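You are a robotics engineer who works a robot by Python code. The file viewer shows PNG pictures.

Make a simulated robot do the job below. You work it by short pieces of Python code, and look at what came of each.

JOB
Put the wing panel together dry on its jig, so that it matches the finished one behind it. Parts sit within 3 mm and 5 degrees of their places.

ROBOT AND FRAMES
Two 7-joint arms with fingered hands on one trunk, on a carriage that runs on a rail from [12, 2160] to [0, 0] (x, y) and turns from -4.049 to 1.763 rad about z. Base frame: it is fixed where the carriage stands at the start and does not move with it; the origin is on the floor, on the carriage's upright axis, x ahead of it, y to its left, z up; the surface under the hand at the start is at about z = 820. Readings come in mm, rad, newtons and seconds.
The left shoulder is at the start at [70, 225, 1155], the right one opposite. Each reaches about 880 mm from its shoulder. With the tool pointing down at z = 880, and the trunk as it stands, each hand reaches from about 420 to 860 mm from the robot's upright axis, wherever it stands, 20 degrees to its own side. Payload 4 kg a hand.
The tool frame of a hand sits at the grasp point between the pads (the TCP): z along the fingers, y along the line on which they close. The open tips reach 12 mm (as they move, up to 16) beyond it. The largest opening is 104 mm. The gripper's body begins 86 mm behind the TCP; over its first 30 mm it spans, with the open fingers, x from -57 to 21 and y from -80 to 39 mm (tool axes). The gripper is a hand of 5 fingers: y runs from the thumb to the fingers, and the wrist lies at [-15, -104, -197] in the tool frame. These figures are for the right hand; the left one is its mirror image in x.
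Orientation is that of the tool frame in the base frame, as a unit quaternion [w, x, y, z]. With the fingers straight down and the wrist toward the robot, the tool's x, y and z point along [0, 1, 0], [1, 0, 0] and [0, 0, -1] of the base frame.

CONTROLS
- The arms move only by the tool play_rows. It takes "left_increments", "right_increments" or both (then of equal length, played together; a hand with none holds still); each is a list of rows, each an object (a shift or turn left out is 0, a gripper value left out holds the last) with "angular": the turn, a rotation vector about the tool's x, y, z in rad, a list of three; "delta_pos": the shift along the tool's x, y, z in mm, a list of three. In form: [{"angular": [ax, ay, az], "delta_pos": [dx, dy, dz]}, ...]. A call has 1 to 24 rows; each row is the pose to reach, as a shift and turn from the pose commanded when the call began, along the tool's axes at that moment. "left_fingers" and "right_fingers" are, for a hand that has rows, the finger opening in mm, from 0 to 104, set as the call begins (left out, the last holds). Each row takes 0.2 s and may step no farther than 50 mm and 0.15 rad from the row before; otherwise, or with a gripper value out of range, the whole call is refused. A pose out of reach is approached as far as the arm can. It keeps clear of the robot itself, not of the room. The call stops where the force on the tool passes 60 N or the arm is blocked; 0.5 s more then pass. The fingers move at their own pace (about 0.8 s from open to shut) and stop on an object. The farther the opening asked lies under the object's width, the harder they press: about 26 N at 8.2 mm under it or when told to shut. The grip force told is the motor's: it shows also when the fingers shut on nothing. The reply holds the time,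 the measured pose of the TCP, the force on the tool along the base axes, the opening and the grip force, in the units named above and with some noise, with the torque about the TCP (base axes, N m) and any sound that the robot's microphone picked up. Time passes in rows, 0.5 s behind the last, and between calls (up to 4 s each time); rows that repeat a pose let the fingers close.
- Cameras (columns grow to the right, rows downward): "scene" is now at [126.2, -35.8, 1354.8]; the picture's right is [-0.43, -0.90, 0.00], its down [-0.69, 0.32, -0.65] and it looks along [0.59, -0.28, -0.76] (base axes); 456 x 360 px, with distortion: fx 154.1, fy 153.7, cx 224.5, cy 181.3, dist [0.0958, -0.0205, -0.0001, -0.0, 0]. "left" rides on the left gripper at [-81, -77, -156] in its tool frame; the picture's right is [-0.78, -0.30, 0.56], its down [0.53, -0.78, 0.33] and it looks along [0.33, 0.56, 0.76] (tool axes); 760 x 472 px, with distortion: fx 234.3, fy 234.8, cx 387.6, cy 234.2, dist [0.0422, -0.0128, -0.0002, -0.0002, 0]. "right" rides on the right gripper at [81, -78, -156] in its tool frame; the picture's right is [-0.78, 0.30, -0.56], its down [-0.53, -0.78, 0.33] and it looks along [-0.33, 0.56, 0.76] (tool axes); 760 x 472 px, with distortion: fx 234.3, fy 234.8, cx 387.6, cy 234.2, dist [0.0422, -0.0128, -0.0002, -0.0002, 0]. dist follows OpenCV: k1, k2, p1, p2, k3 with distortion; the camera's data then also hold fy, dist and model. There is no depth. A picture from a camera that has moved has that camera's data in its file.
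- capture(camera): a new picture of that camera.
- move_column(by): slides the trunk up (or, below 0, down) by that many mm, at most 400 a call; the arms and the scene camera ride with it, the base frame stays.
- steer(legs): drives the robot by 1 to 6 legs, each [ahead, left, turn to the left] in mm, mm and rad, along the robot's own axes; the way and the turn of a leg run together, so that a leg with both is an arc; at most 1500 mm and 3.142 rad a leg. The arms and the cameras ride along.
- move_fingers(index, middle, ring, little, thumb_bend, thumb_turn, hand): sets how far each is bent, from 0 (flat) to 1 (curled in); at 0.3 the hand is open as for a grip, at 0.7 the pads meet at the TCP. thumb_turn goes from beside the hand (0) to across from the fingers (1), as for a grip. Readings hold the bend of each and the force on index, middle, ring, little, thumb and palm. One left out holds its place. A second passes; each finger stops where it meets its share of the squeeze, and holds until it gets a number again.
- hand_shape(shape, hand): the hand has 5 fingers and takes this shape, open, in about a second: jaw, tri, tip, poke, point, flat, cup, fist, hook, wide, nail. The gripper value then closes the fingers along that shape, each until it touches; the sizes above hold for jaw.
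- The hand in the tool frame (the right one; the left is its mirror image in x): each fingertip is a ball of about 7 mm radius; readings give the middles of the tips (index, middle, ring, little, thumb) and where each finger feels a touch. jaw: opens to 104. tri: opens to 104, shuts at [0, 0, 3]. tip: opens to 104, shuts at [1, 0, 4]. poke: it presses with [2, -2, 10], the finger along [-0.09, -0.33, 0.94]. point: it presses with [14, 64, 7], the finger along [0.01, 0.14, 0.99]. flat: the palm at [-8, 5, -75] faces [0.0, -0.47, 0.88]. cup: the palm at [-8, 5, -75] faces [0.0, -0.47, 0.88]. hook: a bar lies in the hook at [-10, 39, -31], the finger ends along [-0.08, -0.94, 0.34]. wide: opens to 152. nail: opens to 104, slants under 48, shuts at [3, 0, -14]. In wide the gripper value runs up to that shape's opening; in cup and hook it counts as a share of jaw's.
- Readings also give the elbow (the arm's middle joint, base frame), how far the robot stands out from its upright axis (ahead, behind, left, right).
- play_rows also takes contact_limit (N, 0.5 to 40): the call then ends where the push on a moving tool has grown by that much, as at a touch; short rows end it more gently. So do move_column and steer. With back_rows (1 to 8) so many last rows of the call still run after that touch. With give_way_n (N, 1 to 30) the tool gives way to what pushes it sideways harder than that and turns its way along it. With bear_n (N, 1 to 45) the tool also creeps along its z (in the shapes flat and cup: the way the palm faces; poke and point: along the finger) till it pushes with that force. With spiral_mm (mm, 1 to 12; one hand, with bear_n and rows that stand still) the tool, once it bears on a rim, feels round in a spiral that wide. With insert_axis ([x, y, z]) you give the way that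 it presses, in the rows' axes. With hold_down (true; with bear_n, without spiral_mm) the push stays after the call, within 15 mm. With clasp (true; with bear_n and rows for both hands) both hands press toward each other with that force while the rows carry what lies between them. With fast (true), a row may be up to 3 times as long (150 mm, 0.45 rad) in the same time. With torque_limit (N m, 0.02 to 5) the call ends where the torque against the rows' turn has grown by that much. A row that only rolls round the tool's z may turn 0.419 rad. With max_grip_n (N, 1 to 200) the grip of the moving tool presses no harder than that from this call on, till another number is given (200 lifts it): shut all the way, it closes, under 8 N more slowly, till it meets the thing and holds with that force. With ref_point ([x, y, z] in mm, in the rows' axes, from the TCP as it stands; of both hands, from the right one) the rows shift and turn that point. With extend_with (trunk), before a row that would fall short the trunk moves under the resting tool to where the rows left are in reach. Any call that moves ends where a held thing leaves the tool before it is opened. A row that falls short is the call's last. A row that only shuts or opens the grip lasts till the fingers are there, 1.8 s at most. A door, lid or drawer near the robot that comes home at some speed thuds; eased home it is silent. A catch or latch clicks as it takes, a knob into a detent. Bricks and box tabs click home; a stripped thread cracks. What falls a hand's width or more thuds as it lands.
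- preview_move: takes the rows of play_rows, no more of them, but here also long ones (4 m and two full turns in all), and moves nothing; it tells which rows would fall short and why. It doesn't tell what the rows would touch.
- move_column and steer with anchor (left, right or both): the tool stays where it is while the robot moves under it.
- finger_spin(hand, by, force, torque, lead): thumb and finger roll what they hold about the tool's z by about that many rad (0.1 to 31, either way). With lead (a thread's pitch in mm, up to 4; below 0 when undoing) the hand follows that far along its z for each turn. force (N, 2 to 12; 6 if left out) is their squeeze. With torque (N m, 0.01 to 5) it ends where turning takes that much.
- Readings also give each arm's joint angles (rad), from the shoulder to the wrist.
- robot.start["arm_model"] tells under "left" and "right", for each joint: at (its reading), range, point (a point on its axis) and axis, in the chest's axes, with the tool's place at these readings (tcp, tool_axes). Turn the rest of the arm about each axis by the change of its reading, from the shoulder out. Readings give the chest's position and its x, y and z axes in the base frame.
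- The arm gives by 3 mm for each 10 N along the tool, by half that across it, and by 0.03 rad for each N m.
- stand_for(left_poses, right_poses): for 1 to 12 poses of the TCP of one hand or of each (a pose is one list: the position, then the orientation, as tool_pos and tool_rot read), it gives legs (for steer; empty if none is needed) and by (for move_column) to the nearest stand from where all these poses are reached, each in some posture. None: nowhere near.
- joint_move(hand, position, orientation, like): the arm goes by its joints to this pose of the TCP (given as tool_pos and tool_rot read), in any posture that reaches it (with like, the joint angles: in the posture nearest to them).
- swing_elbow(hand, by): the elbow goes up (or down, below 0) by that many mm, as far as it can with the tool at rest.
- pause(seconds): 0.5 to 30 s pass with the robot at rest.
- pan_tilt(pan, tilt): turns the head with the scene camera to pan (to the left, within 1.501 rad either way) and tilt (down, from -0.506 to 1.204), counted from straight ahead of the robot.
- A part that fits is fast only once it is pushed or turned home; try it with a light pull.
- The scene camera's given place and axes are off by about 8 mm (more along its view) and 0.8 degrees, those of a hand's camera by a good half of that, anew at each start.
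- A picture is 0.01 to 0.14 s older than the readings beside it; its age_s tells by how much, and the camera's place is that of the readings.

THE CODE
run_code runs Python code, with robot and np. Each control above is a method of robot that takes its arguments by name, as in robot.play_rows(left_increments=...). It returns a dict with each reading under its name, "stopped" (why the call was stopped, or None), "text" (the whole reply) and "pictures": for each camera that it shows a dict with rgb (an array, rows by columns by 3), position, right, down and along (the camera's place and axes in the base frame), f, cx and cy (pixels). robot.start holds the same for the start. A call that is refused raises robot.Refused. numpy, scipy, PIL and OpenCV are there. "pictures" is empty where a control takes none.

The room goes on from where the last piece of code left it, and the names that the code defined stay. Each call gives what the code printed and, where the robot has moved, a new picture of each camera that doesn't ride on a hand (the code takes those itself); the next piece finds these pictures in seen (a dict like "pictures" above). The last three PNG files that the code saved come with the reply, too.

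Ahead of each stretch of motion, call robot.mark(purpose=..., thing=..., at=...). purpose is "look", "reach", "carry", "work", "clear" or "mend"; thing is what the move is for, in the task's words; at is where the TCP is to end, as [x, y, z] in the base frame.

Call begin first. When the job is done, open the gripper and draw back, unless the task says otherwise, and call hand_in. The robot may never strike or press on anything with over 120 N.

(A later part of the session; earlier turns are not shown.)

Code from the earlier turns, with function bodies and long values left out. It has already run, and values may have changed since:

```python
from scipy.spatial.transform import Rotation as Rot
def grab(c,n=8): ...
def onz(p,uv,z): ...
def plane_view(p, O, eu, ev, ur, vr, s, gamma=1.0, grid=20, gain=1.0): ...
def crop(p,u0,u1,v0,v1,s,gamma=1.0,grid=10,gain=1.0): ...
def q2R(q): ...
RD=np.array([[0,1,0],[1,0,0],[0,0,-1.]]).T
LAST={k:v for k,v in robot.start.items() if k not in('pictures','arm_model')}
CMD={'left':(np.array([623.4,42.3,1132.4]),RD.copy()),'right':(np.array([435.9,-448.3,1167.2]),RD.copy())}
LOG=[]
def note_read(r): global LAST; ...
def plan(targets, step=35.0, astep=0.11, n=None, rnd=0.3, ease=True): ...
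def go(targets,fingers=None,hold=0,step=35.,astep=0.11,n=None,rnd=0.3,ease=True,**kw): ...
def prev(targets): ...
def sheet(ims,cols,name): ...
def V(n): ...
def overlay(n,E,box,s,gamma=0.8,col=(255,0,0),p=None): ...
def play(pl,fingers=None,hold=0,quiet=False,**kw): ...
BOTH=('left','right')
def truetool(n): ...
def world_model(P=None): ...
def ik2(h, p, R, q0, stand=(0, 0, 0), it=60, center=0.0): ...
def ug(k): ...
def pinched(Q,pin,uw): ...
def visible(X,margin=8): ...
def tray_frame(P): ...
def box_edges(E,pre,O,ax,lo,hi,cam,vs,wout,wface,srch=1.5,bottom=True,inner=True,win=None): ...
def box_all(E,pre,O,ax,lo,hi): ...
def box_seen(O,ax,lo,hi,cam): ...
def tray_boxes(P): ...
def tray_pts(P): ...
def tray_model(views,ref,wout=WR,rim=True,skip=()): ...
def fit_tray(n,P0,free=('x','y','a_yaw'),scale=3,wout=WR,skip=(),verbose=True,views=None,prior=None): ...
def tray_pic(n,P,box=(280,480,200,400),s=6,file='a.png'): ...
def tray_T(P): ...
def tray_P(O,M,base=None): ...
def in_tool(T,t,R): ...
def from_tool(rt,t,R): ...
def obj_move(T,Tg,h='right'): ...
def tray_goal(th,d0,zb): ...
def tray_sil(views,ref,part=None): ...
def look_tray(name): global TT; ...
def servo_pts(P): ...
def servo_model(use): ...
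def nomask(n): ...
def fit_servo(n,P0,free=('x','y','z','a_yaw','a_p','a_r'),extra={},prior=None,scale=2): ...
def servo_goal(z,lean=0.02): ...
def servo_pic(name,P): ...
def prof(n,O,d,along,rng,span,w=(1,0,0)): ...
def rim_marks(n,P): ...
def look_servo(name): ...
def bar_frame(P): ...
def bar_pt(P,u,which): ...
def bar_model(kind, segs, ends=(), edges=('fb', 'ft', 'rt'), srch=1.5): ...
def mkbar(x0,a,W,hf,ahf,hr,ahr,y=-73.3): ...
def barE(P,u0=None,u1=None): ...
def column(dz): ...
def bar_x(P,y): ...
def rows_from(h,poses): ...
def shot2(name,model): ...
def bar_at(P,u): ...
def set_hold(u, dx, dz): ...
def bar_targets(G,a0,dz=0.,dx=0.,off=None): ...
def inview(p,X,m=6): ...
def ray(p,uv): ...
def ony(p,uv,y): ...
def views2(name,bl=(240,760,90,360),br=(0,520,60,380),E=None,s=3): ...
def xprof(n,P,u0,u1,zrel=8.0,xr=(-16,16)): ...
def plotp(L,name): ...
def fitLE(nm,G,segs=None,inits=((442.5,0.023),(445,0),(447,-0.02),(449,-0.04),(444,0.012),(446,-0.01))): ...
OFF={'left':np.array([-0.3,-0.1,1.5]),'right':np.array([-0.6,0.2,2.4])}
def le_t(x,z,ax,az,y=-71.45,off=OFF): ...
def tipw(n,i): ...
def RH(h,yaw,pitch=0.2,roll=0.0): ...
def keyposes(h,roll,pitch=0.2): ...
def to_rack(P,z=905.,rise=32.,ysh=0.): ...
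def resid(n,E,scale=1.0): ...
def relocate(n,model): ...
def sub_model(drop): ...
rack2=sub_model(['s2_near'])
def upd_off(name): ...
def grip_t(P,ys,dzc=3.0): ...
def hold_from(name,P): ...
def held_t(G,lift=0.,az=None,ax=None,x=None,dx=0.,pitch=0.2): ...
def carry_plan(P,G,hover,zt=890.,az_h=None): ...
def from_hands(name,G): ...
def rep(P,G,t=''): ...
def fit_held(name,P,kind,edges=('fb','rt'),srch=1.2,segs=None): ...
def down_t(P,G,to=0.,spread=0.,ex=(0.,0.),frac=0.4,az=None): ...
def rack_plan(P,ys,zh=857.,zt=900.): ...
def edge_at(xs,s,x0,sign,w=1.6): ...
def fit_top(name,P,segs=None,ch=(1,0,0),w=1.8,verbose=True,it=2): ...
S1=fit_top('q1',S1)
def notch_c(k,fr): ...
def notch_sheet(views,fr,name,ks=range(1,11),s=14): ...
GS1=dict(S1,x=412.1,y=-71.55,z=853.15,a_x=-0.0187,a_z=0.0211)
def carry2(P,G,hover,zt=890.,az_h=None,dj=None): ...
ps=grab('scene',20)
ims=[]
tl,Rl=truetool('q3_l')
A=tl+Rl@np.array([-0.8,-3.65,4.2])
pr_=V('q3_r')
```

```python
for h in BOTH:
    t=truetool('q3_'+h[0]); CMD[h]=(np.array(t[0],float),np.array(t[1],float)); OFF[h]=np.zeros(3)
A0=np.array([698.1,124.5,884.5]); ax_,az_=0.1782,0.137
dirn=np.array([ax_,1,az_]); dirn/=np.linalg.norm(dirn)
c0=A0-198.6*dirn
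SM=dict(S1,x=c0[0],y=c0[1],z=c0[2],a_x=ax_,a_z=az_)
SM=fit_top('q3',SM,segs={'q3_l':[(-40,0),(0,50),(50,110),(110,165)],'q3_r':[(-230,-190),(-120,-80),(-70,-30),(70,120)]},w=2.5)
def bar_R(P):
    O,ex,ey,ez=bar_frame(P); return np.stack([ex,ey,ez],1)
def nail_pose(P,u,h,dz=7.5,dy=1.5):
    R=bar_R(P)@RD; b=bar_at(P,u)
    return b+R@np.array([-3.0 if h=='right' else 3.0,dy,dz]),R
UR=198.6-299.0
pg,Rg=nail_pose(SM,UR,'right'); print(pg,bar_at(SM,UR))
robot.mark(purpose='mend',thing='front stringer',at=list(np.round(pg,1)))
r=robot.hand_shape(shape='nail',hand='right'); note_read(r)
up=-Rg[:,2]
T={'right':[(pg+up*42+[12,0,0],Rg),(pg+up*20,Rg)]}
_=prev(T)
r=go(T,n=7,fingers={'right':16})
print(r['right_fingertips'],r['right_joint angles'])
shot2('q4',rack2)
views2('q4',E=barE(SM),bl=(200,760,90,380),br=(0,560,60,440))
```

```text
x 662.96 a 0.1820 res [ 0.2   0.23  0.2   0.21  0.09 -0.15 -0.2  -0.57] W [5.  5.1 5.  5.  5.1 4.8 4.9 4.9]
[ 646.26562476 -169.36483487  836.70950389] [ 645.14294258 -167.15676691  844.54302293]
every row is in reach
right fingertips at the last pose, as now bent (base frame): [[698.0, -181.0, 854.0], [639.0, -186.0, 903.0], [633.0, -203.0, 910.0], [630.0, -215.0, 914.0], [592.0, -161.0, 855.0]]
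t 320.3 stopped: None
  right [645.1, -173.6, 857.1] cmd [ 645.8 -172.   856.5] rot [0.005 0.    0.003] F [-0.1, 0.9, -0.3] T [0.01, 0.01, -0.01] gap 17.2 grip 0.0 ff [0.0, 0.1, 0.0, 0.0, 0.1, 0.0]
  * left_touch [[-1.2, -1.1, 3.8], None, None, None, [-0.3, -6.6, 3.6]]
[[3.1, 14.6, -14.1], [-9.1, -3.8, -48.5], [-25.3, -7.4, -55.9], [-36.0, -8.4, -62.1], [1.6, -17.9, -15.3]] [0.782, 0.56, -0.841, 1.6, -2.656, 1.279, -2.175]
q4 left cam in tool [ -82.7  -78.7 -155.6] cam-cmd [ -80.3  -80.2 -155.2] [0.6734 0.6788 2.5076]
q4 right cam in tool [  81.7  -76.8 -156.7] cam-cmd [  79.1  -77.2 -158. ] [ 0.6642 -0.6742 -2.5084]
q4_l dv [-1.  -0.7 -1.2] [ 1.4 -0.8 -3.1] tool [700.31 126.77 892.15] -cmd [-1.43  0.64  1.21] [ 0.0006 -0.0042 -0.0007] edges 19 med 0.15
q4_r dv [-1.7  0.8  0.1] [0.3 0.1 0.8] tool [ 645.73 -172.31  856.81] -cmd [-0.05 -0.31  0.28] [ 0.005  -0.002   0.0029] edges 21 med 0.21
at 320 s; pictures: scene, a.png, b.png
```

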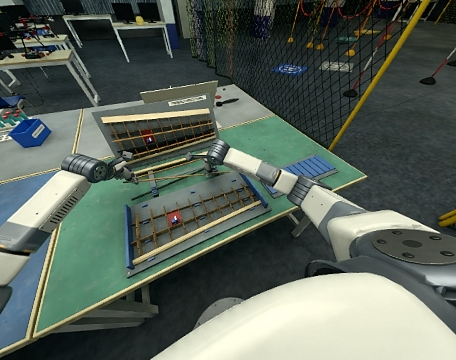

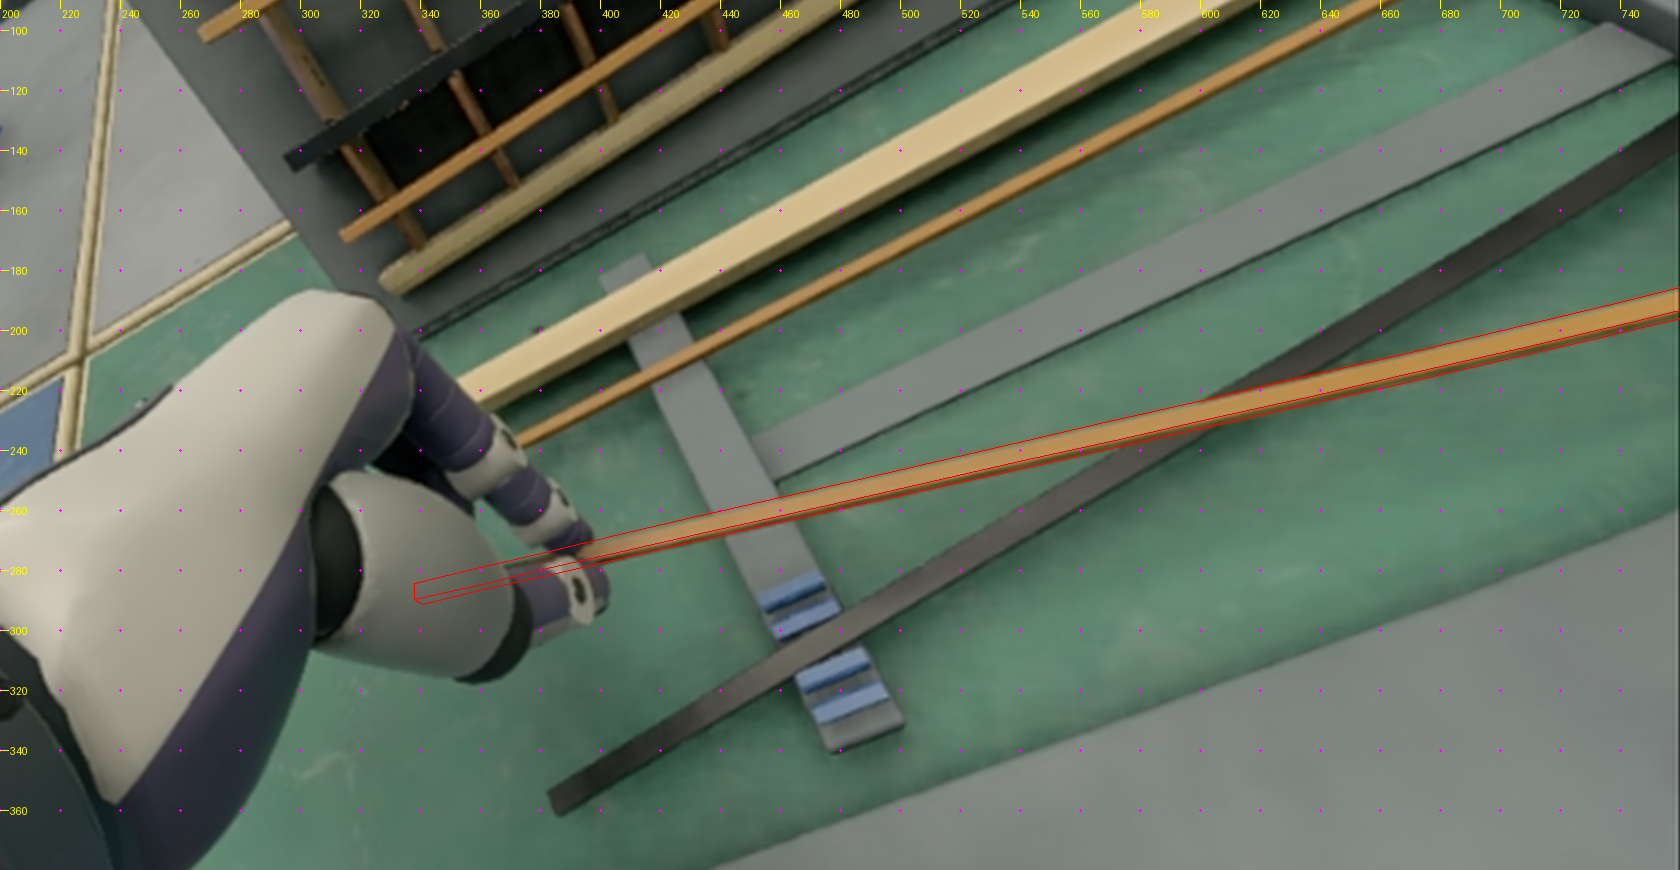

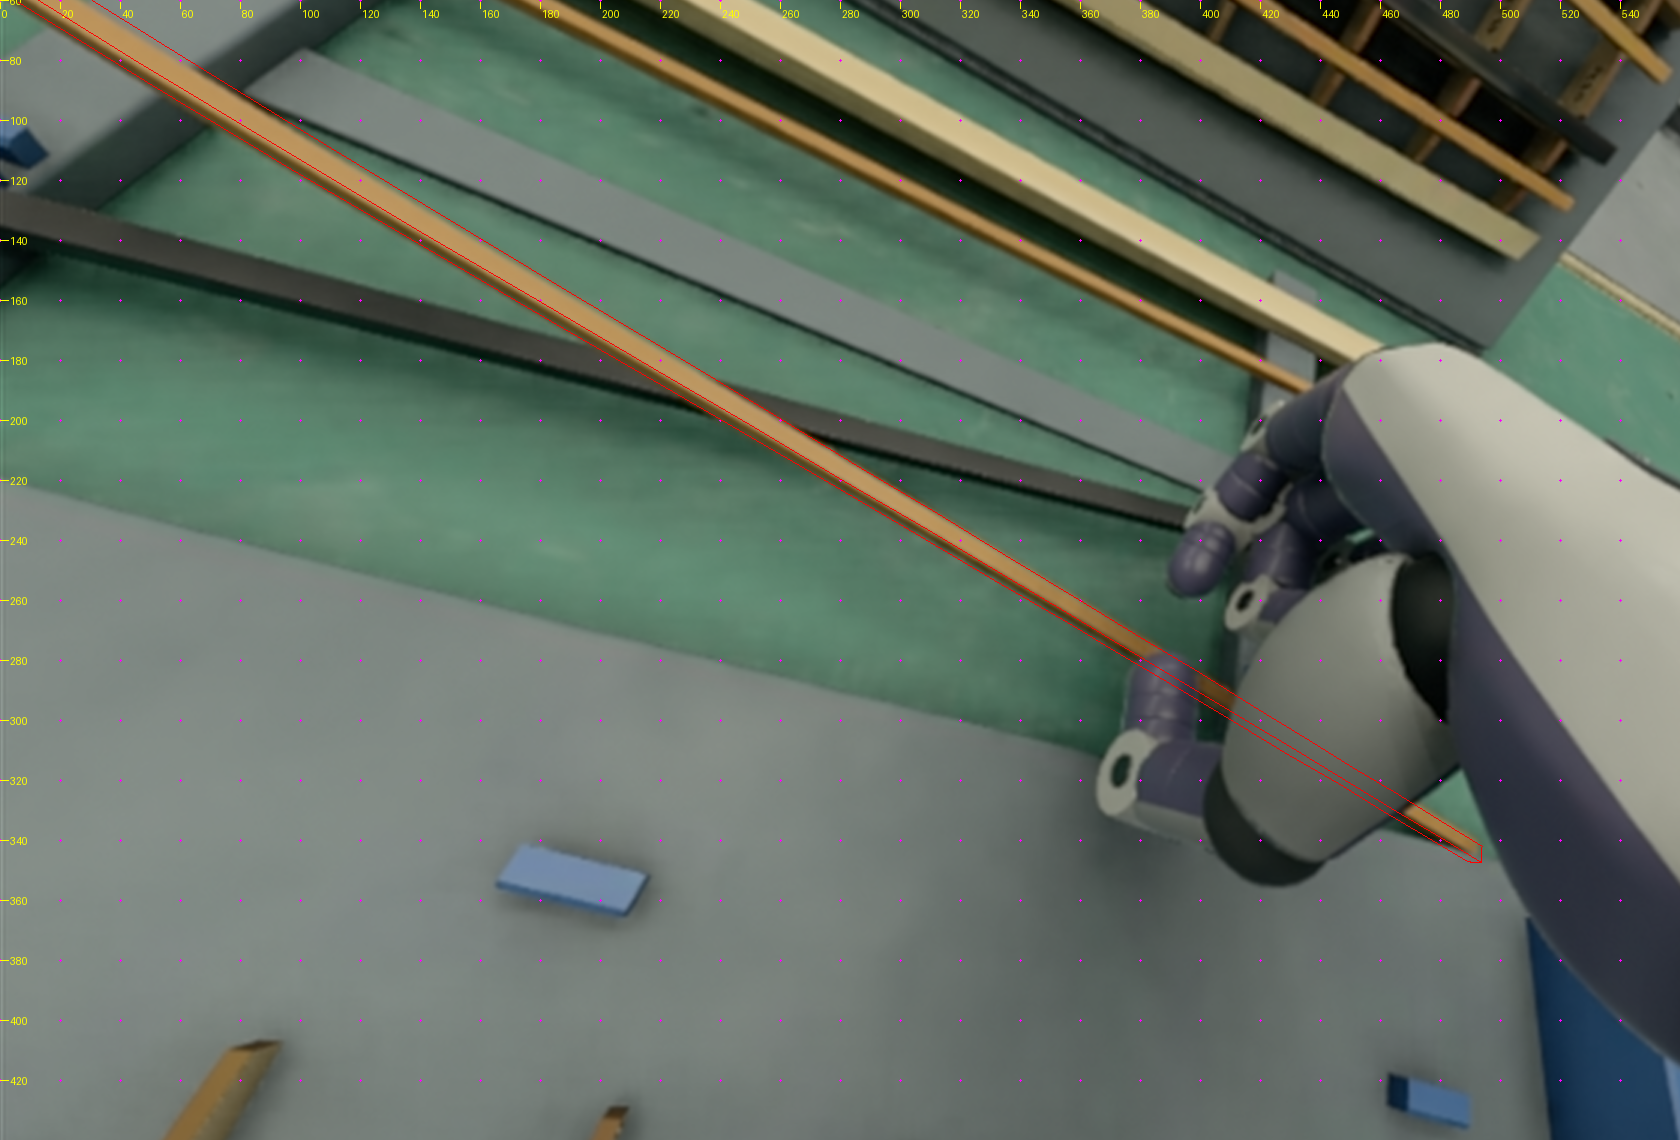

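```python
def cen(n,P,ur,w=2.5):
    xs,v,ang=xprof(n,P,*ur,zrel=P['hf'],xr=(-10,10)); s=v[:,0]
    f=edge_at(xs,s,-2.5,1,w); b=edge_at(xs,s,2.5,-1,w)
    c=bar_at(P,np.mean(ur)); p=V(n)['position']; O,ex,ey,ez=bar_frame(P)
    d=c+5*ez-p
    return (f+b)/2, (d@ex)/(-d@ez), b-f
for ur in [(-85,-55),(-60,-30),(-30,0),(-235,-215)]:
    o=[cen(n,SM,ur) for n in ('q3_r','q4_r')]+([cen('q4_l',SM,ur)] if ur[0]>-70 else [])
    dz=(o[1][0]-o[0][0])/(o[1][1]-o[0][1]); print(ur,np.round(o,2).tolist(),'dz %.1f dx %.1f'%(dz,o[0][0]-dz*o[0][1]))
```

```text
(-85, -55) [[-0.15, 0.17, 4.9], [0.02, 0.49, 5.2]] dz 0.5 dx -0.2
(-60, -30) [[-0.24, 0.17, 4.88], [-0.07, 0.49, 5.1], [-0.15, 0.39, 5.06]] dz 0.5 dx -0.3
(-30, 0) [[-0.27, 0.17, 4.89], [-0.26, 0.49, 5.08], [-0.2, 0.39, 5.02]] dz 0.0 dx -0.3
(-235, -215) [[0.09, 0.17, 5.16], [0.9, 0.49, 5.19]] dz 2.5 dx -0.3
at 320 s; pictures: none, as the robot has not moved
```

```python
upd=truetool('q4_r')[0]-CMD['right'][0]
robot.mark(purpose='mend',thing='front stringer',at=list(np.round(pg,1)))
r=go({'right':[(pg+up*0.2-upd*[1,1,0]-[0,0,0.5],Rg)]},n=4,contact_limit=3.5)
shot2('q5',rack2)
t,R=truetool('q5_r')
print('stringer bottom in tool',np.round(R.T@(bar_at(SM,UR)-t),1),r['right_fingertips'],r.get('right_touch'))
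print([np.round(cen('q5_r',SM,ur),2) for ur in [(-85,-55),(-60,-30)]])
overlay('q5_r',barE(SM),(320,500,200,370),8).save('a.png')
```

```text
t 321.5 stopped: None
  right [646.3, -169.7, 838.6] cmd [ 646.3 -169.1  836.4] rot [0.005 0.    0.003] F [0.0, 0.2, 0.0] T [-0.01, 0.03, -0.01] gap 16.5 grip 0.0 ff [0.0, 0.0, 0.0, 0.0, 0.1, 0.1]
  * left_touch [[-1.2, -0.8, 3.8], None, None, None, [-1.2, -6.2, 3.7]]
q5 left cam in tool [ -82.7  -78.7 -155.5] cam-cmd [ -80.3  -80.2 -155.2] [0.6734 0.6787 2.5075]
q5 right cam in tool [  81.   -76.8 -154.4] cam-cmd [  79.7  -76.7 -157.2] [ 0.6634 -0.6698 -2.5104]
q5_l dv [-0.9 -0.7 -1.2] [ 1.1 -0.6 -3.1] tool [700.29 126.7  892.17] -cmd [-1.45  0.58  1.24] [ 0.0007 -0.0045 -0.0008] edges 19 med 0.15
q5_r dv [-1.   0.5 -1.4] [-2.2 -0.3  1.3] tool [ 646.27 -168.67  837.47] -cmd [-0.04  0.41  1.06] [ 0.0057 -0.001   0.0032] edges 18 med 0.2
stringer bottom in tool [ 2.3 -1.4 -6.8] [[3.1, 14.6, -14.1], [-9.1, -3.8, -48.5], [-25.3, -7.4, -55.9], [-36.5, -7.9, -61.3], [2.4, -15.8, -15.3]] None
[array([0.01, 0.56, 5.19]), array([-0.09,  0.56,  5.2 ])]
at 322 s; pictures: scene, a.png
```

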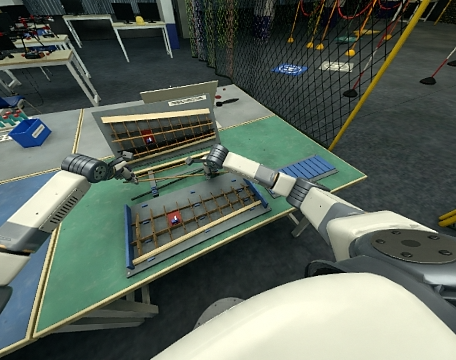

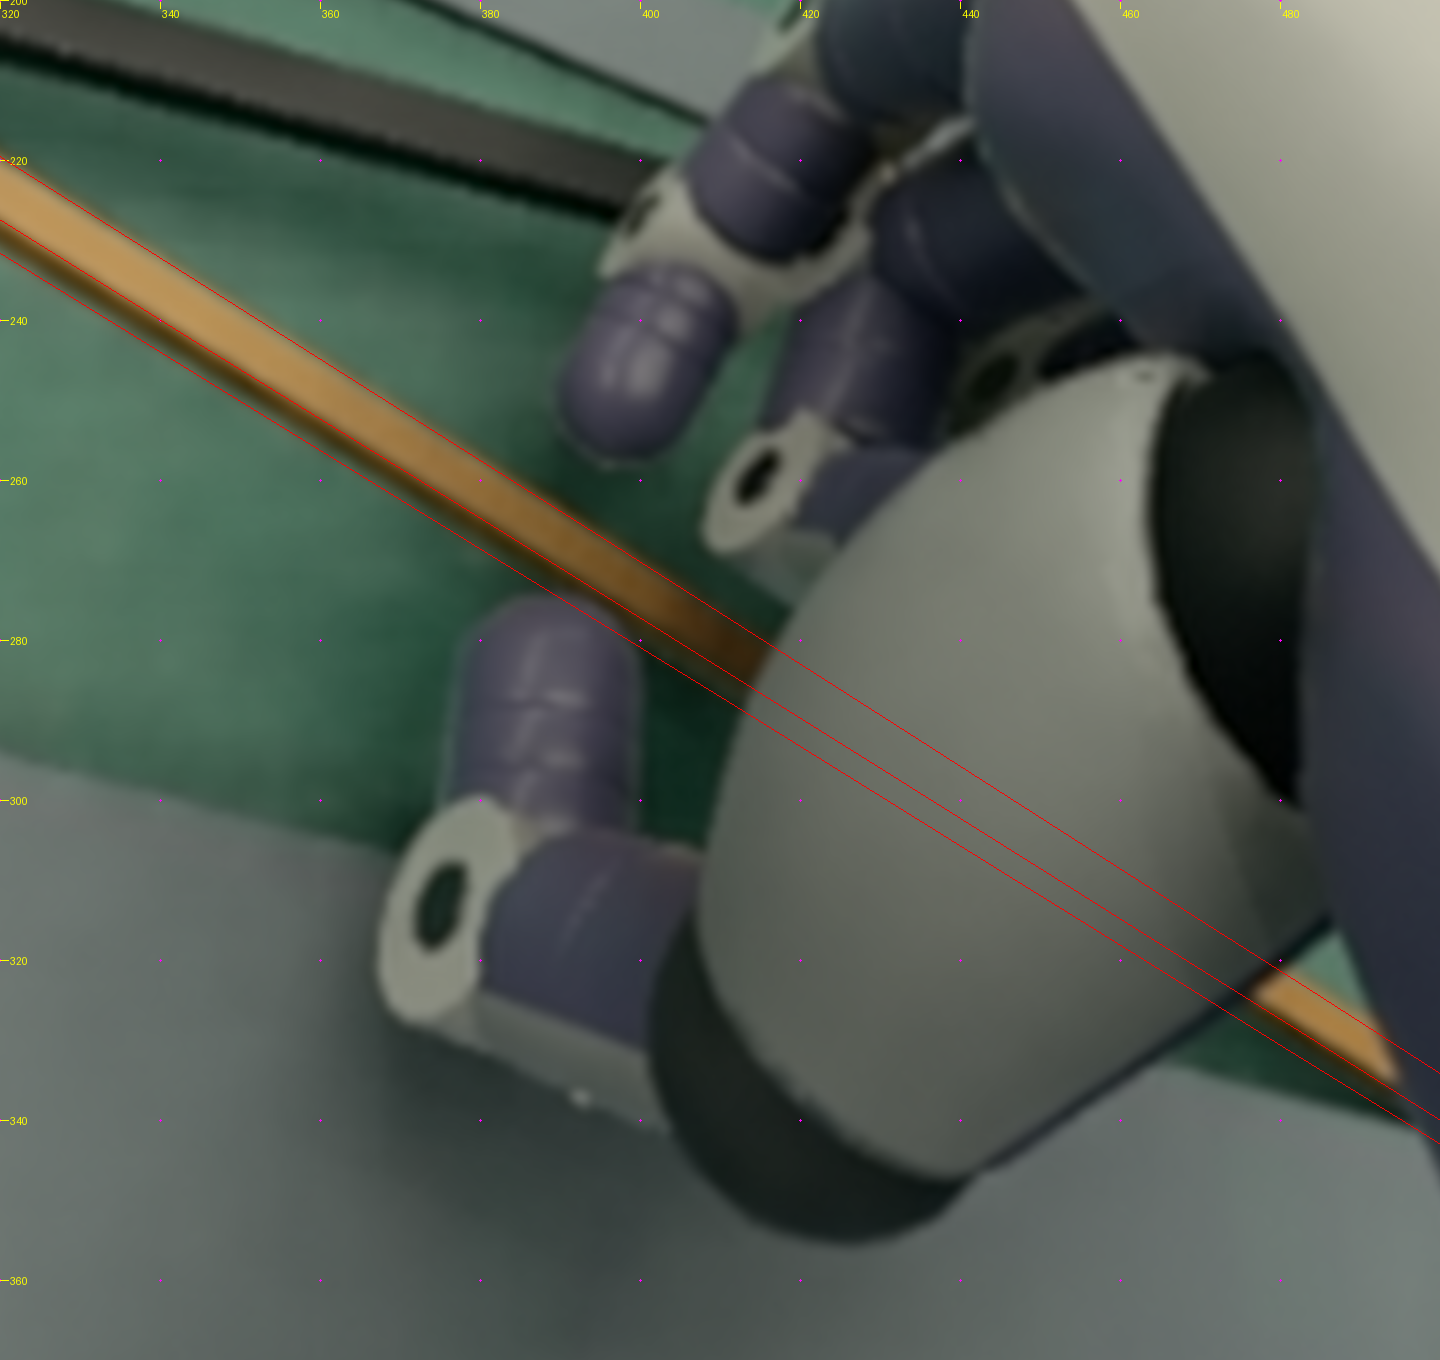

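```python
robot.mark(purpose='mend',thing='front stringer',at=list(np.round(pg,1)))
p,R=CMD['right']
r=play({'right':[(p-up*1.6,R)]*7},fingers={'right':0},max_grip_n=5)
print(r['right_fingertips'][0],r['right_fingertips'][4],r.get('right_touch'))
shot2('q6',rack2)
t,R=truetool('q6_r')
print('stringer bottom in tool',np.round(R.T@(bar_at(SM,UR)-t),1))
print([np.round(cen('q6_r',SM,ur,w=3.5),2) for ur in [(-85,-55),(-60,-30)]])
overlay('q6_r',barE(SM),(320,500,200,370),8).save('a.png')
```

```text
t 323.4 stopped: None
  right [646.8, -169.6, 836.4] cmd [ 646.4 -168.9  834.8] rot [ 0.005  0.    -0.   ] F [3.4, -0.3, 1.4] T [0.03, 0.04, -0.03] gap 2.4 grip 5.0 ff [4.6, 0.0, 0.0, 0.0, 1.1, 0.1]
  * left_mean force [-0.62, 0.49, 0.13]
  * left_touch [[-1.2, -1.4, 4.2], None, None, None, [-1.1, -6.2, 3.5]]
  * right_mean force [2.49, -0.61, 0.42]
  * right_touch [[1.5, 1.7, -9.3], None, None, None, [1.4, -3.4, -10.1]]
[4.3, 5.8, -13.8] [3.3, -8.2, -15.5] [[1.5, 1.7, -9.3], None, None, None, [1.4, -3.4, -10.1]]
q6 left cam in tool [ -82.7  -78.6 -155.6] cam-cmd [ -80.2  -80.1 -155.1] [0.6734 0.678  2.5077]
q6 right cam in tool [  82.4  -78.1 -155.3] cam-cmd [  81.2  -77.4 -157.4] [ 0.6658 -0.6726 -2.5092]
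q6_l dv [-1.  -0.6 -1.2] [ 1.3 -1.  -2.9] tool [700.26 126.9  891.88] -cmd [-1.48  0.77  0.94] [ 0.0005 -0.0037 -0.0008] edges 19 med 0.14
q6_r dv [ 0.6  0.7 -0.9] [-1.7  0.9  0.7] tool [ 646.49 -168.67  836.77] -cmd [0.14 0.2  1.95] [ 0.0052 -0.0024  0.0028] edges 18 med 0.25
stringer bottom in tool [ 2.3 -1.6 -7.5]
[array([-0.23,  0.56,  5.25]), array([-0.39,  0.56,  5.15])]
at 323 s; pictures: scene, a.png
```

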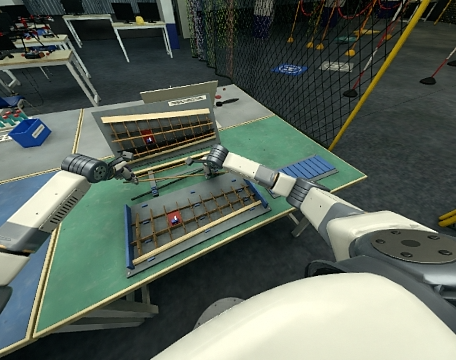

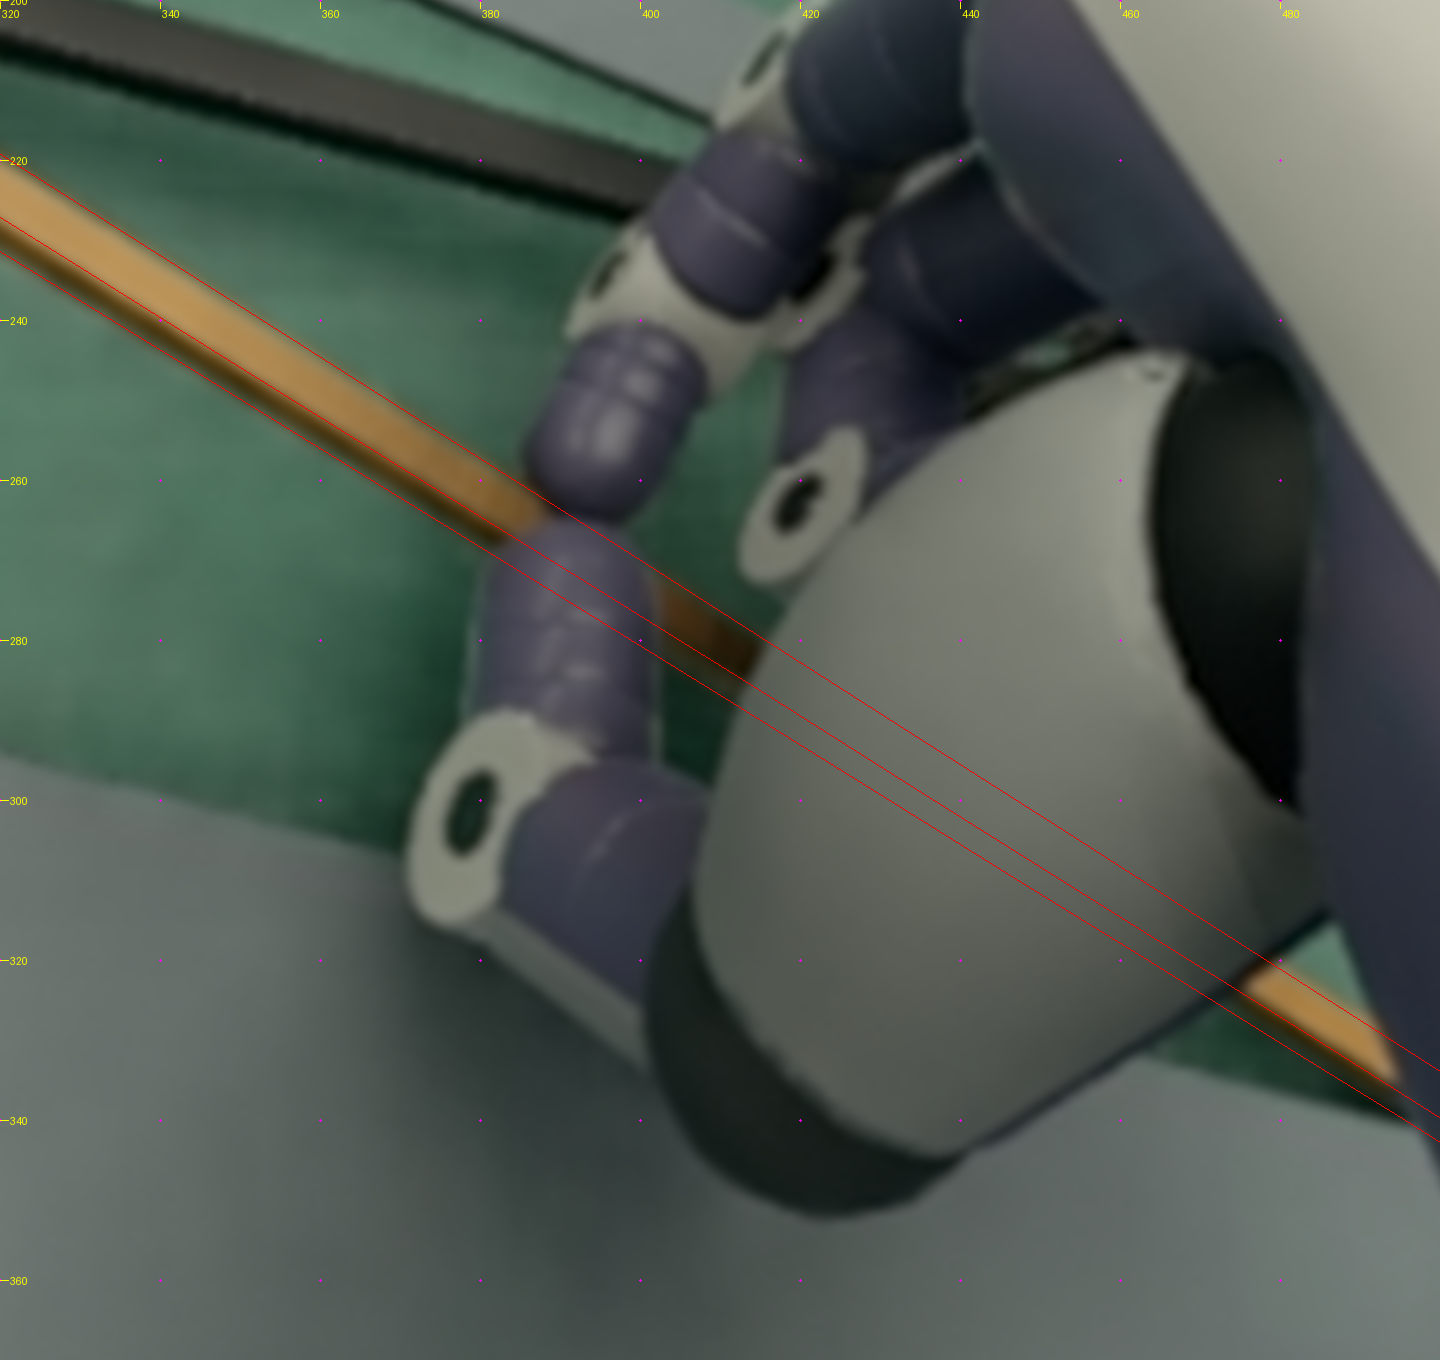

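```python
def pinch_k(h,kz=None):
    tc=LAST[h+'_touch']; k=(np.array(tc[0])+np.array(tc[4]))/2
    if kz is not None: k[2]=kz
    return k
def bar_c(P,u): return bar_at(P,u)+bar_frame(P)[3]*P['hf']/2
def pts_now(name): 
    out={}
    for h in BOTH:
        t,R=truetool(name+'_'+h[0]); out[h]=t+R@HK[h]
    return out
def bar_from(pts,G,ul=None):
    d=pts['left']-pts['right']; e=d/np.linalg.norm(d)
    c=(pts['left']+pts['right'])/2-e*(HU['left']+HU['right'])/2
    P=dict(G,a_x=d[0]/d[1],a_z=d[2]/d[1],x=0,y=0,z=0); c=c-bar_frame(P)[3]*P['hf']/2
    P.update(x=c[0],y=c[1],z=c[2]); return P
def hand_for(Q,h,R): return (bar_c(Q,HU[h])-R@HK[h]-OFF[h],R)
HK={'left':np.array([-1.0,-3.7,3.8]),'right':np.array([1.5,-1.4,-10.0])}
pts=pts_now('q6'); dist=np.linalg.norm(pts['left']-pts['right']); print(pts,dist)
HU={'left':198.6,'right':198.6-dist}
upd_off('q6')
P0=bar_from(pts,SM); print(P0)
RrelR=bar_R(P0).T@CMD['right'][1]
RL0=CMD['left'][1].copy()
def about_left(P,ax,az,d=(0,0,0)):
    Q=dict(P,a_x=ax,a_z=az); sh=bar_c(P,HU['left'])+np.array(d)-bar_c(Q,HU['left'])
    Q.update(x=Q['x']+sh[0],y=Q['y']+sh[1],z=Q['z']+sh[2]); return Q
Qs=[about_left(P0,P0['a_x']-0.008,P0['a_z']-0.01),about_left(P0,P0['a_x']-0.015,P0['a_z']-0.04),about_left(P0,P0['a_x']-0.015,P0['a_z']-0.07)]
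T={'right':[hand_for(Q,'right',bar_R(Q)@RrelR) for Q in Qs]}
print([np.round(p,1) for p,R in T['right']],CMD['right'][0])
robot.mark(purpose='mend',thing='front stringer',at=list(np.round(T['right'][-1][0],1)))
r=go(T,n=5)
for h in BOTH: print(h,LAST[h+'_fingertips'][0],LAST[h+'_fingertips'][4],LAST.get(h+'_touch'),LAST[h+'_finger forces'],LAST[h+'_ft_force'])
shot2('q7',rack2)
P7=bar_from(pts_now('q7'),SM)
rep(fit_top('q7',P7,w=2.5),P7,'image vs hands')
overlay('q7_r',barE(P7),(320,500,200,370),8).save('a.png')
```

```text
{'left': array([696.57304039, 125.17973266, 888.33427747]), 'right': array([ 645.11864852, -168.32834282,  846.87780996])} 300.8540900775276
{'x': np.float64(662.6664181108521), 'y': np.float64(-68.23169616476578), 'z': np.float64(858.491855243899), 'a_x': np.float64(0.1753082663425852), 'a_z': np.float64(0.14124472535724994), 'a_roll': 0.0, 'W': 5.0, 'a_W': 0.0, 'hf': 5.0, 'a_hf': 0, 'hr': 5.0, 'a_hr': 0, 'L': 495.7}
[array([ 648.5, -169.8,  837.7]), array([ 650.3, -171.4,  846.4]), array([ 650.2, -172.4,  855.2])] [ 646.35314211 -168.86830935  834.82205005]
t 324.9 stopped: None
  right [649.9, -173.1, 856.4] cmd [ 650.2 -172.4  855.2] rot [0.004 0.001 0.003] F [-0.4, -0.1, 0.1] T [0.01, -0.03, -0.01] gap 1.1 grip 5.0 ff [3.7, 0.0, 0.1, 0.0, 3.7, 0.0]
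  * left_touch [[-1.2, -0.1, 3.6], None, None, None, [-0.6, -5.1, 3.6]]
  * right_touch [[0.5, 0.8, -8.2], None, None, None, [-0.2, -4.2, -8.7]]
left [-2.5, 4.1, 4.2] [-0.5, -11.3, 2.9] [[-1.2, -0.1, 3.6], None, None, None, [-0.6, -5.1, 3.6]] [9.7, 0.0, 0.0, 0.0, 9.8, 0.0] [-0.4, 0.8, -0.4]
right [5.0, 6.4, -14.2] [3.3, -10.0, -15.6] [[0.5, 0.8, -8.2], None, None, None, [-0.2, -4.2, -8.7]] [3.7, 0.0, 0.1, 0.0, 3.7, 0.0] [-0.4, -0.1, 0.1]
q7 left cam in tool [ -82.7  -78.7 -155.6] cam-cmd [ -80.3  -80.2 -155.3] [0.6734 0.6789 2.5076]
q7 right cam in tool [  81.1  -77.8 -154.6] cam-cmd [  79.7  -77.9 -156.3] [ 0.6682 -0.6724 -2.5054]
q7_l dv [-1.  -0.5 -1.2] [ 0.8 -0.4 -3.1] tool [700.26 126.79 892.23] -cmd [-1.48  0.66  1.29] [ 0.0007 -0.005  -0.0008] edges 19 med 0.16
q7_r dv [-0.9  0.6 -1.6] [-1.8  0.8  0.1] tool [ 649.34 -172.15  855.91] -cmd [-0.84  0.25  0.71] [ 0.0026 -0.0025  0.005 ] edges 19 med 0.19
x 663.22 a 0.1725 res [ 0.12  0.21  0.21  0.25  0.03 -0.13 -0.28 -0.4 ] W [5.  5.  4.9 4.9 5.  4.9 4.9 4.9]
image vs hands dx root/tip 0.60 -3.33 dz root/tip 0.0 0.0 dy 0.0
at 325 s; pictures: scene, a.png
```

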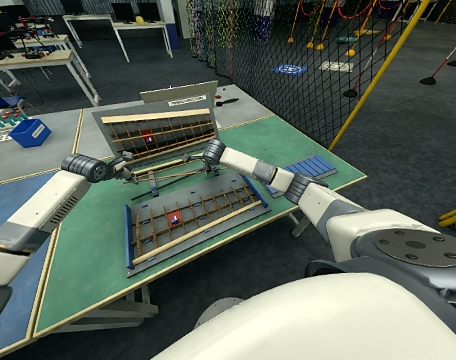

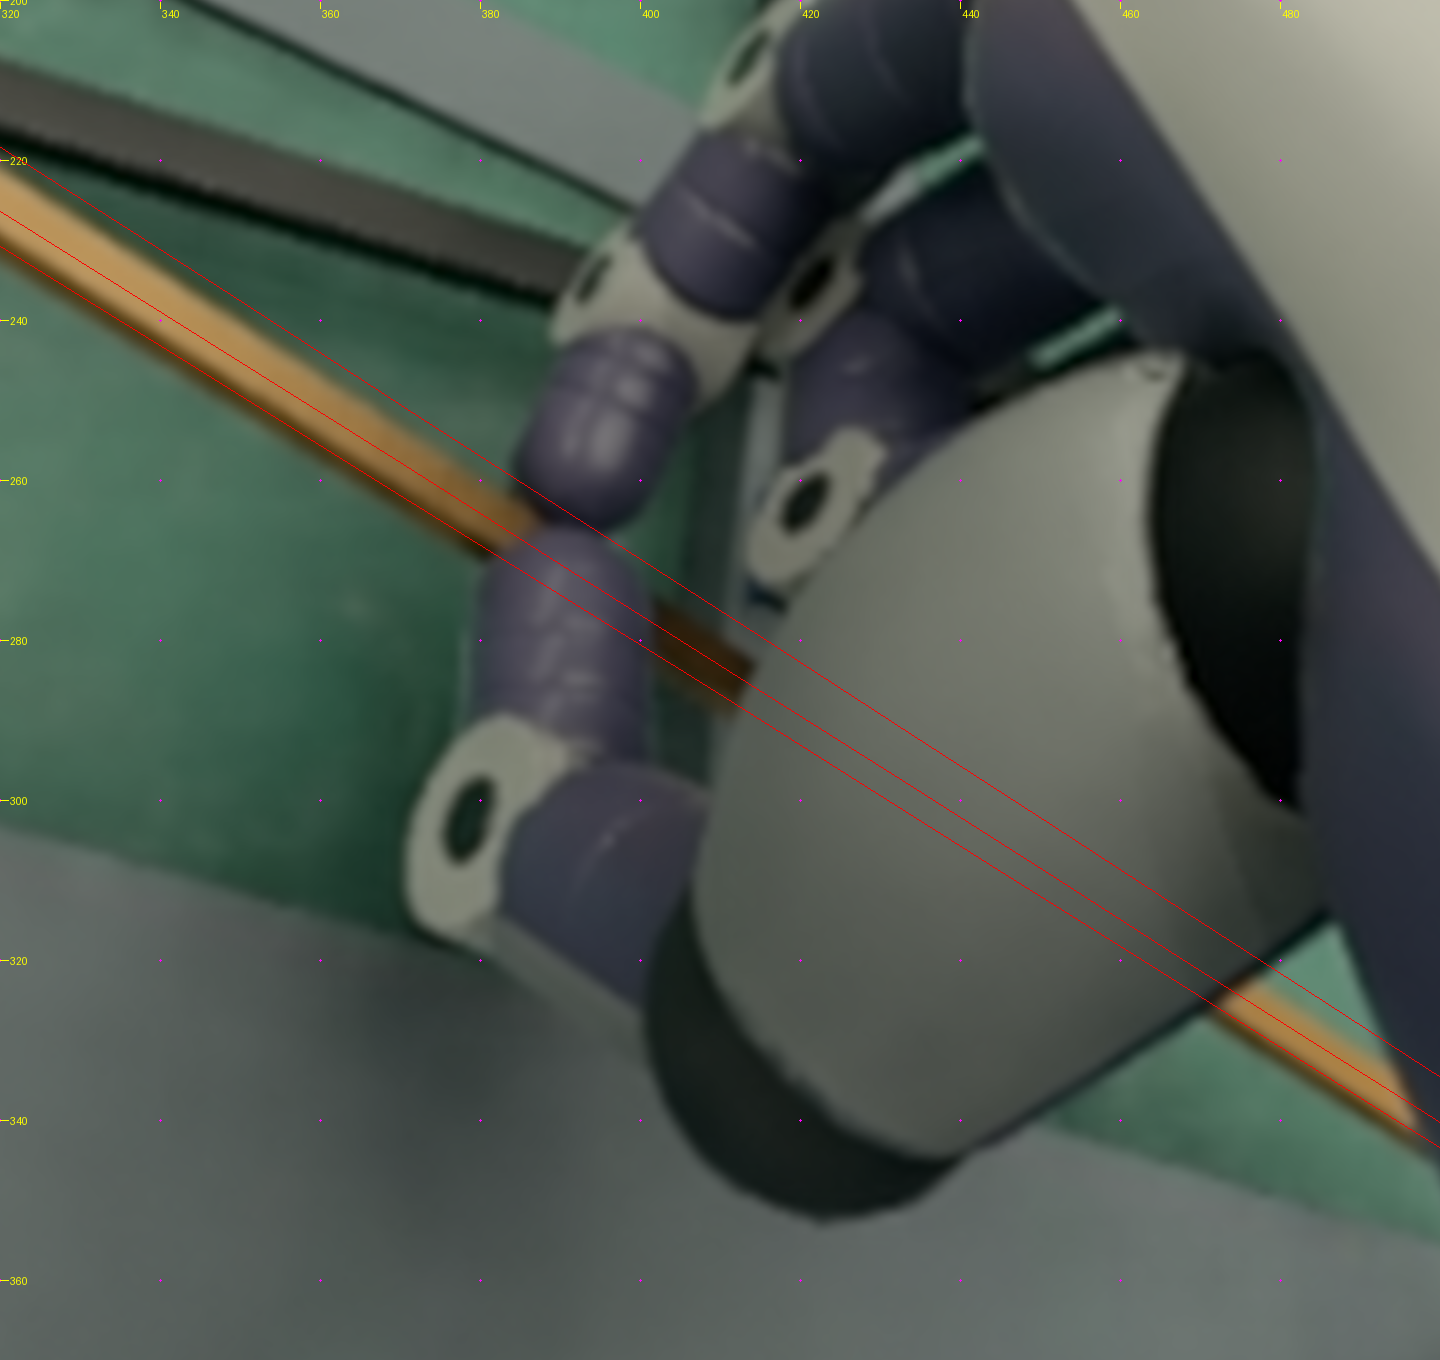

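```python
HK['right']=np.array([1.0,-1.9,-7.8]); HK['left']=np.array([-1.0,-3.3,3.8])
pts=pts_now('q7'); HU['right']=198.6-np.linalg.norm(pts['left']-pts['right']); upd_off('q7')
P0=bar_from(pts,SM); print(HU,P0['a_x'],P0['a_z'])
RrelR=bar_R(P0).T@CMD['right'][1]; print(Rot.from_matrix(RrelR@RD.T).as_rotvec())
from scipy.spatial.transform import Slerp
RL1=RH('left',0.10,0.25); sl=Slerp([0,1],Rot.from_matrix([CMD['left'][1],RL1]))
L0=bar_c(P0,HU['left'])
GH=dict(GS1,z=GS1['z']+23.5,a_z=0.008); LG=bar_c(GH,HU['left'])
way=[(P0['a_x']-0.008,0.035,(0,0,0),0.1),(0.125,0.0,(-14,0.2,4),0.3),(0.09,0,(-70,0.5,4),0.5),(0.05,0,(-130,0.9,4),0.7),(0.015,0,(-195,1.3,4),0.85),(-0.012,0.002,(-260,1.8,1),1.0)]
Qs=[(about_left(P0,a,b,d),f) for a,b,d,f in way]+[(GH,1.0)]
T={'left':[],'right':[]}
for Q,f in Qs:
    dj=np.array([1.0,1.0,0.0])*f
    p,R=hand_for(Q,'left',sl(f).as_matrix()); T['left'].append((p-dj,R))
    p,R=hand_for(Q,'right',bar_R(Q)@RrelR); T['right'].append((p-dj,R))
    print(np.round(bar_at(Q,-248),1),np.round(bar_at(Q,248),1))
pl=plan(T,step=18,n=24)
ds=[np.linalg.norm((a[0]+OFF['left']+a[1]@HK['left'])-(b[0]+OFF['right']+b[1]@HK['right'])) for a,b in zip(pl['left'],pl['right'])]
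print(np.round(ds,1)); print([tuple(int(v) for v in p) for p,R in pl['right']])
_=prev(T)
```

```text
{'left': 198.6, 'right': np.float64(-102.98802299160937)} 0.16683780968251846 0.08407366524276683
[-0.0167643  -0.00045402 -0.00012183]
[ 627.  -315.7  870.8] [704.7 173.9 887.9]
[ 627.6 -317.9  890.2] [689.1 174.3 890.2]
[ 586.9 -319.2  890.2] [631.4 174.8 890.2]
[ 544.7 -320.1  890.2] [569.4 175.3 890.2]
[ 495.3 -320.2  890.2] [502.7 175.8 890.2]
[ 442.3 -319.7  886.3] [436.4 176.3 887.3]
[ 416.7 -319.5  874.7] [407.5 176.4 878.6]
[301.5 301.5 301.5 301.5 301.6 301.5 301.6 301.6 301.5 301.5 301.5 301.6 301.5 301.5 301.6 301.6 301.6 301.6 301.6 301.6 301.6 301.6 301.6 301.6]
[(650, -172, 856), (651, -173, 861), (651, -174, 869), (648, -175, 880), (638, -176, 884), (625, -176, 884), (612, -176, 884), (599, -176, 884), (586, -177, 884), (573, -177, 884), (561, -177, 884), (547, -177, 884), (534, -177, 884), (521, -177, 884), (507, -177, 884), (494, -177, 883), (480, -177, 882), (466, -177, 882), (452, -177, 881), (439, -177, 879), (429, -176, 875), (421, -176, 872), (417, -176, 870), (415, -176, 869)]
every row is in reach
left fingertips at the last pose, as now bent (base frame): [[415.0, 126.0, 878.0], [407.0, 151.0, 936.0], [403.0, 168.0, 938.0], [400.0, 181.0, 941.0], [400.0, 126.0, 878.0]]
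right fingertips at the last pose, as now bent (base frame): [[421.0, -173.0, 885.0], [413.0, -185.0, 928.0], [411.0, -202.0, 935.0], [410.0, -214.0, 940.0], [405.0, -175.0, 886.0]]
at 325 s; pictures: scene
```

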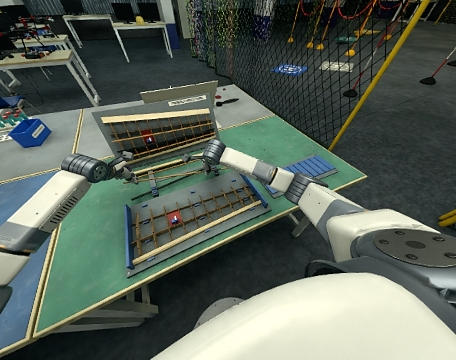

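```python
robot.mark(purpose='carry',thing='front stringer',at=list(np.round(T['left'][-1][0]+OFF['left'],1)))
r=play(pl)
for h in BOTH: print(h,r[h+'_fingertips'][0],r[h+'_fingertips'][4],r.get(h+'_touch'),r[h+'_joint angles'])
shot2('q8',world_model if truetool('q7_l')[0][0]>0 and r['left_tool_pos'][0]<600 else rack2)
P8=bar_from(pts_now('q8'),GS1); rep(P8,GS1,'hands')
P8i=fit_top('q8',P8,w=2.5); rep(P8i,GS1,'image')
views2('q8',E=barE(P8i),bl=(200,760,90,380),br=(0,560,40,380))
```

```text
t 330.7 stopped: stopped in row 24 (right hand): the held thing left the tool; the commanded pose is now the measured one
  left [409.4, 128.2, 880.5] cmd [409.4 128.2 880.5] rot [-0.003  0.001 -0.002] F [0.2, 0.2, 0.6] T [-0.03, 0.0, 0.03] gap 0.0 grip 7.9 ff [8.2, 0.0, 0.1, 0.0, 8.2, 0.0]
  right [416.3, -179.1, 871.5] cmd [ 416.8 -176.8  870.2] rot [-0.004  0.005 -0.004] F [0.1, 0.2, -0.7] T [0.02, 0.03, 0.03] gap 0.0 grip 5.2 ff [0.0, 0.0, 0.0, 0.1, 0.1, 0.0]
  * left_touch [[-2.0, 3.3, 5.0], None, None, None, [-0.9, -1.5, 3.3]]
left [-2.5, 4.1, 4.2] [-1.1, -7.5, 1.6] [[-2.0, 3.3, 5.0], None, None, None, [-0.9, -1.5, 3.3]] [0.586, 0.906, -1.049, 2.435, 0.363, -1.435, 1.47]
right [4.7, 3.7, -14.1] [3.5, -6.8, -16.0] None [0.51, 0.908, -0.932, 2.409, -2.775, 1.553, -2.0]
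q8 left cam in tool [ -81.5  -77.2 -156.6] cam-cmd [ -81.  -77. -157.] [0.6695 0.6723 2.5081]
q8 right cam in tool [  82.   -78.  -154.8] cam-cmd [  80.6  -77.5 -156.1] [ 0.6791 -0.6658 -2.5081]
q8_l dv [-0.3  0.3 -0.7] [-0.5  0.3 -0.5] tool [409.99 128.16 882.09] -cmd [ 0.59 -0.04  1.59] [-0.0016 -0.0019 -0.001 ] edges 26 med 0.12
q8_r dv [-0.4  1.  -0.7] [ 0.5 -0.4  0.4] tool [ 415.51 -178.66  870.71] -cmd [-1.32 -1.83  0.47] [-0.0059  0.0016 -0.0027] edges 18 med 0.09
hands dx root/tip -1.55 -0.03 dz root/tip 18.3 27.5 dy -2.1
x 410.42 a 0.0040 res [ 0.01 -0.    0.02  0.    0.   -0.02 -0.   -0.01] W [4.8 4.7 4.8 4.9 4.9 4.8 4.8 4.8]
image dx root/tip 3.43 -6.78 dz root/tip 18.3 27.5 dy -2.1
at 331 s; pictures: scene, a.png, b.png
```

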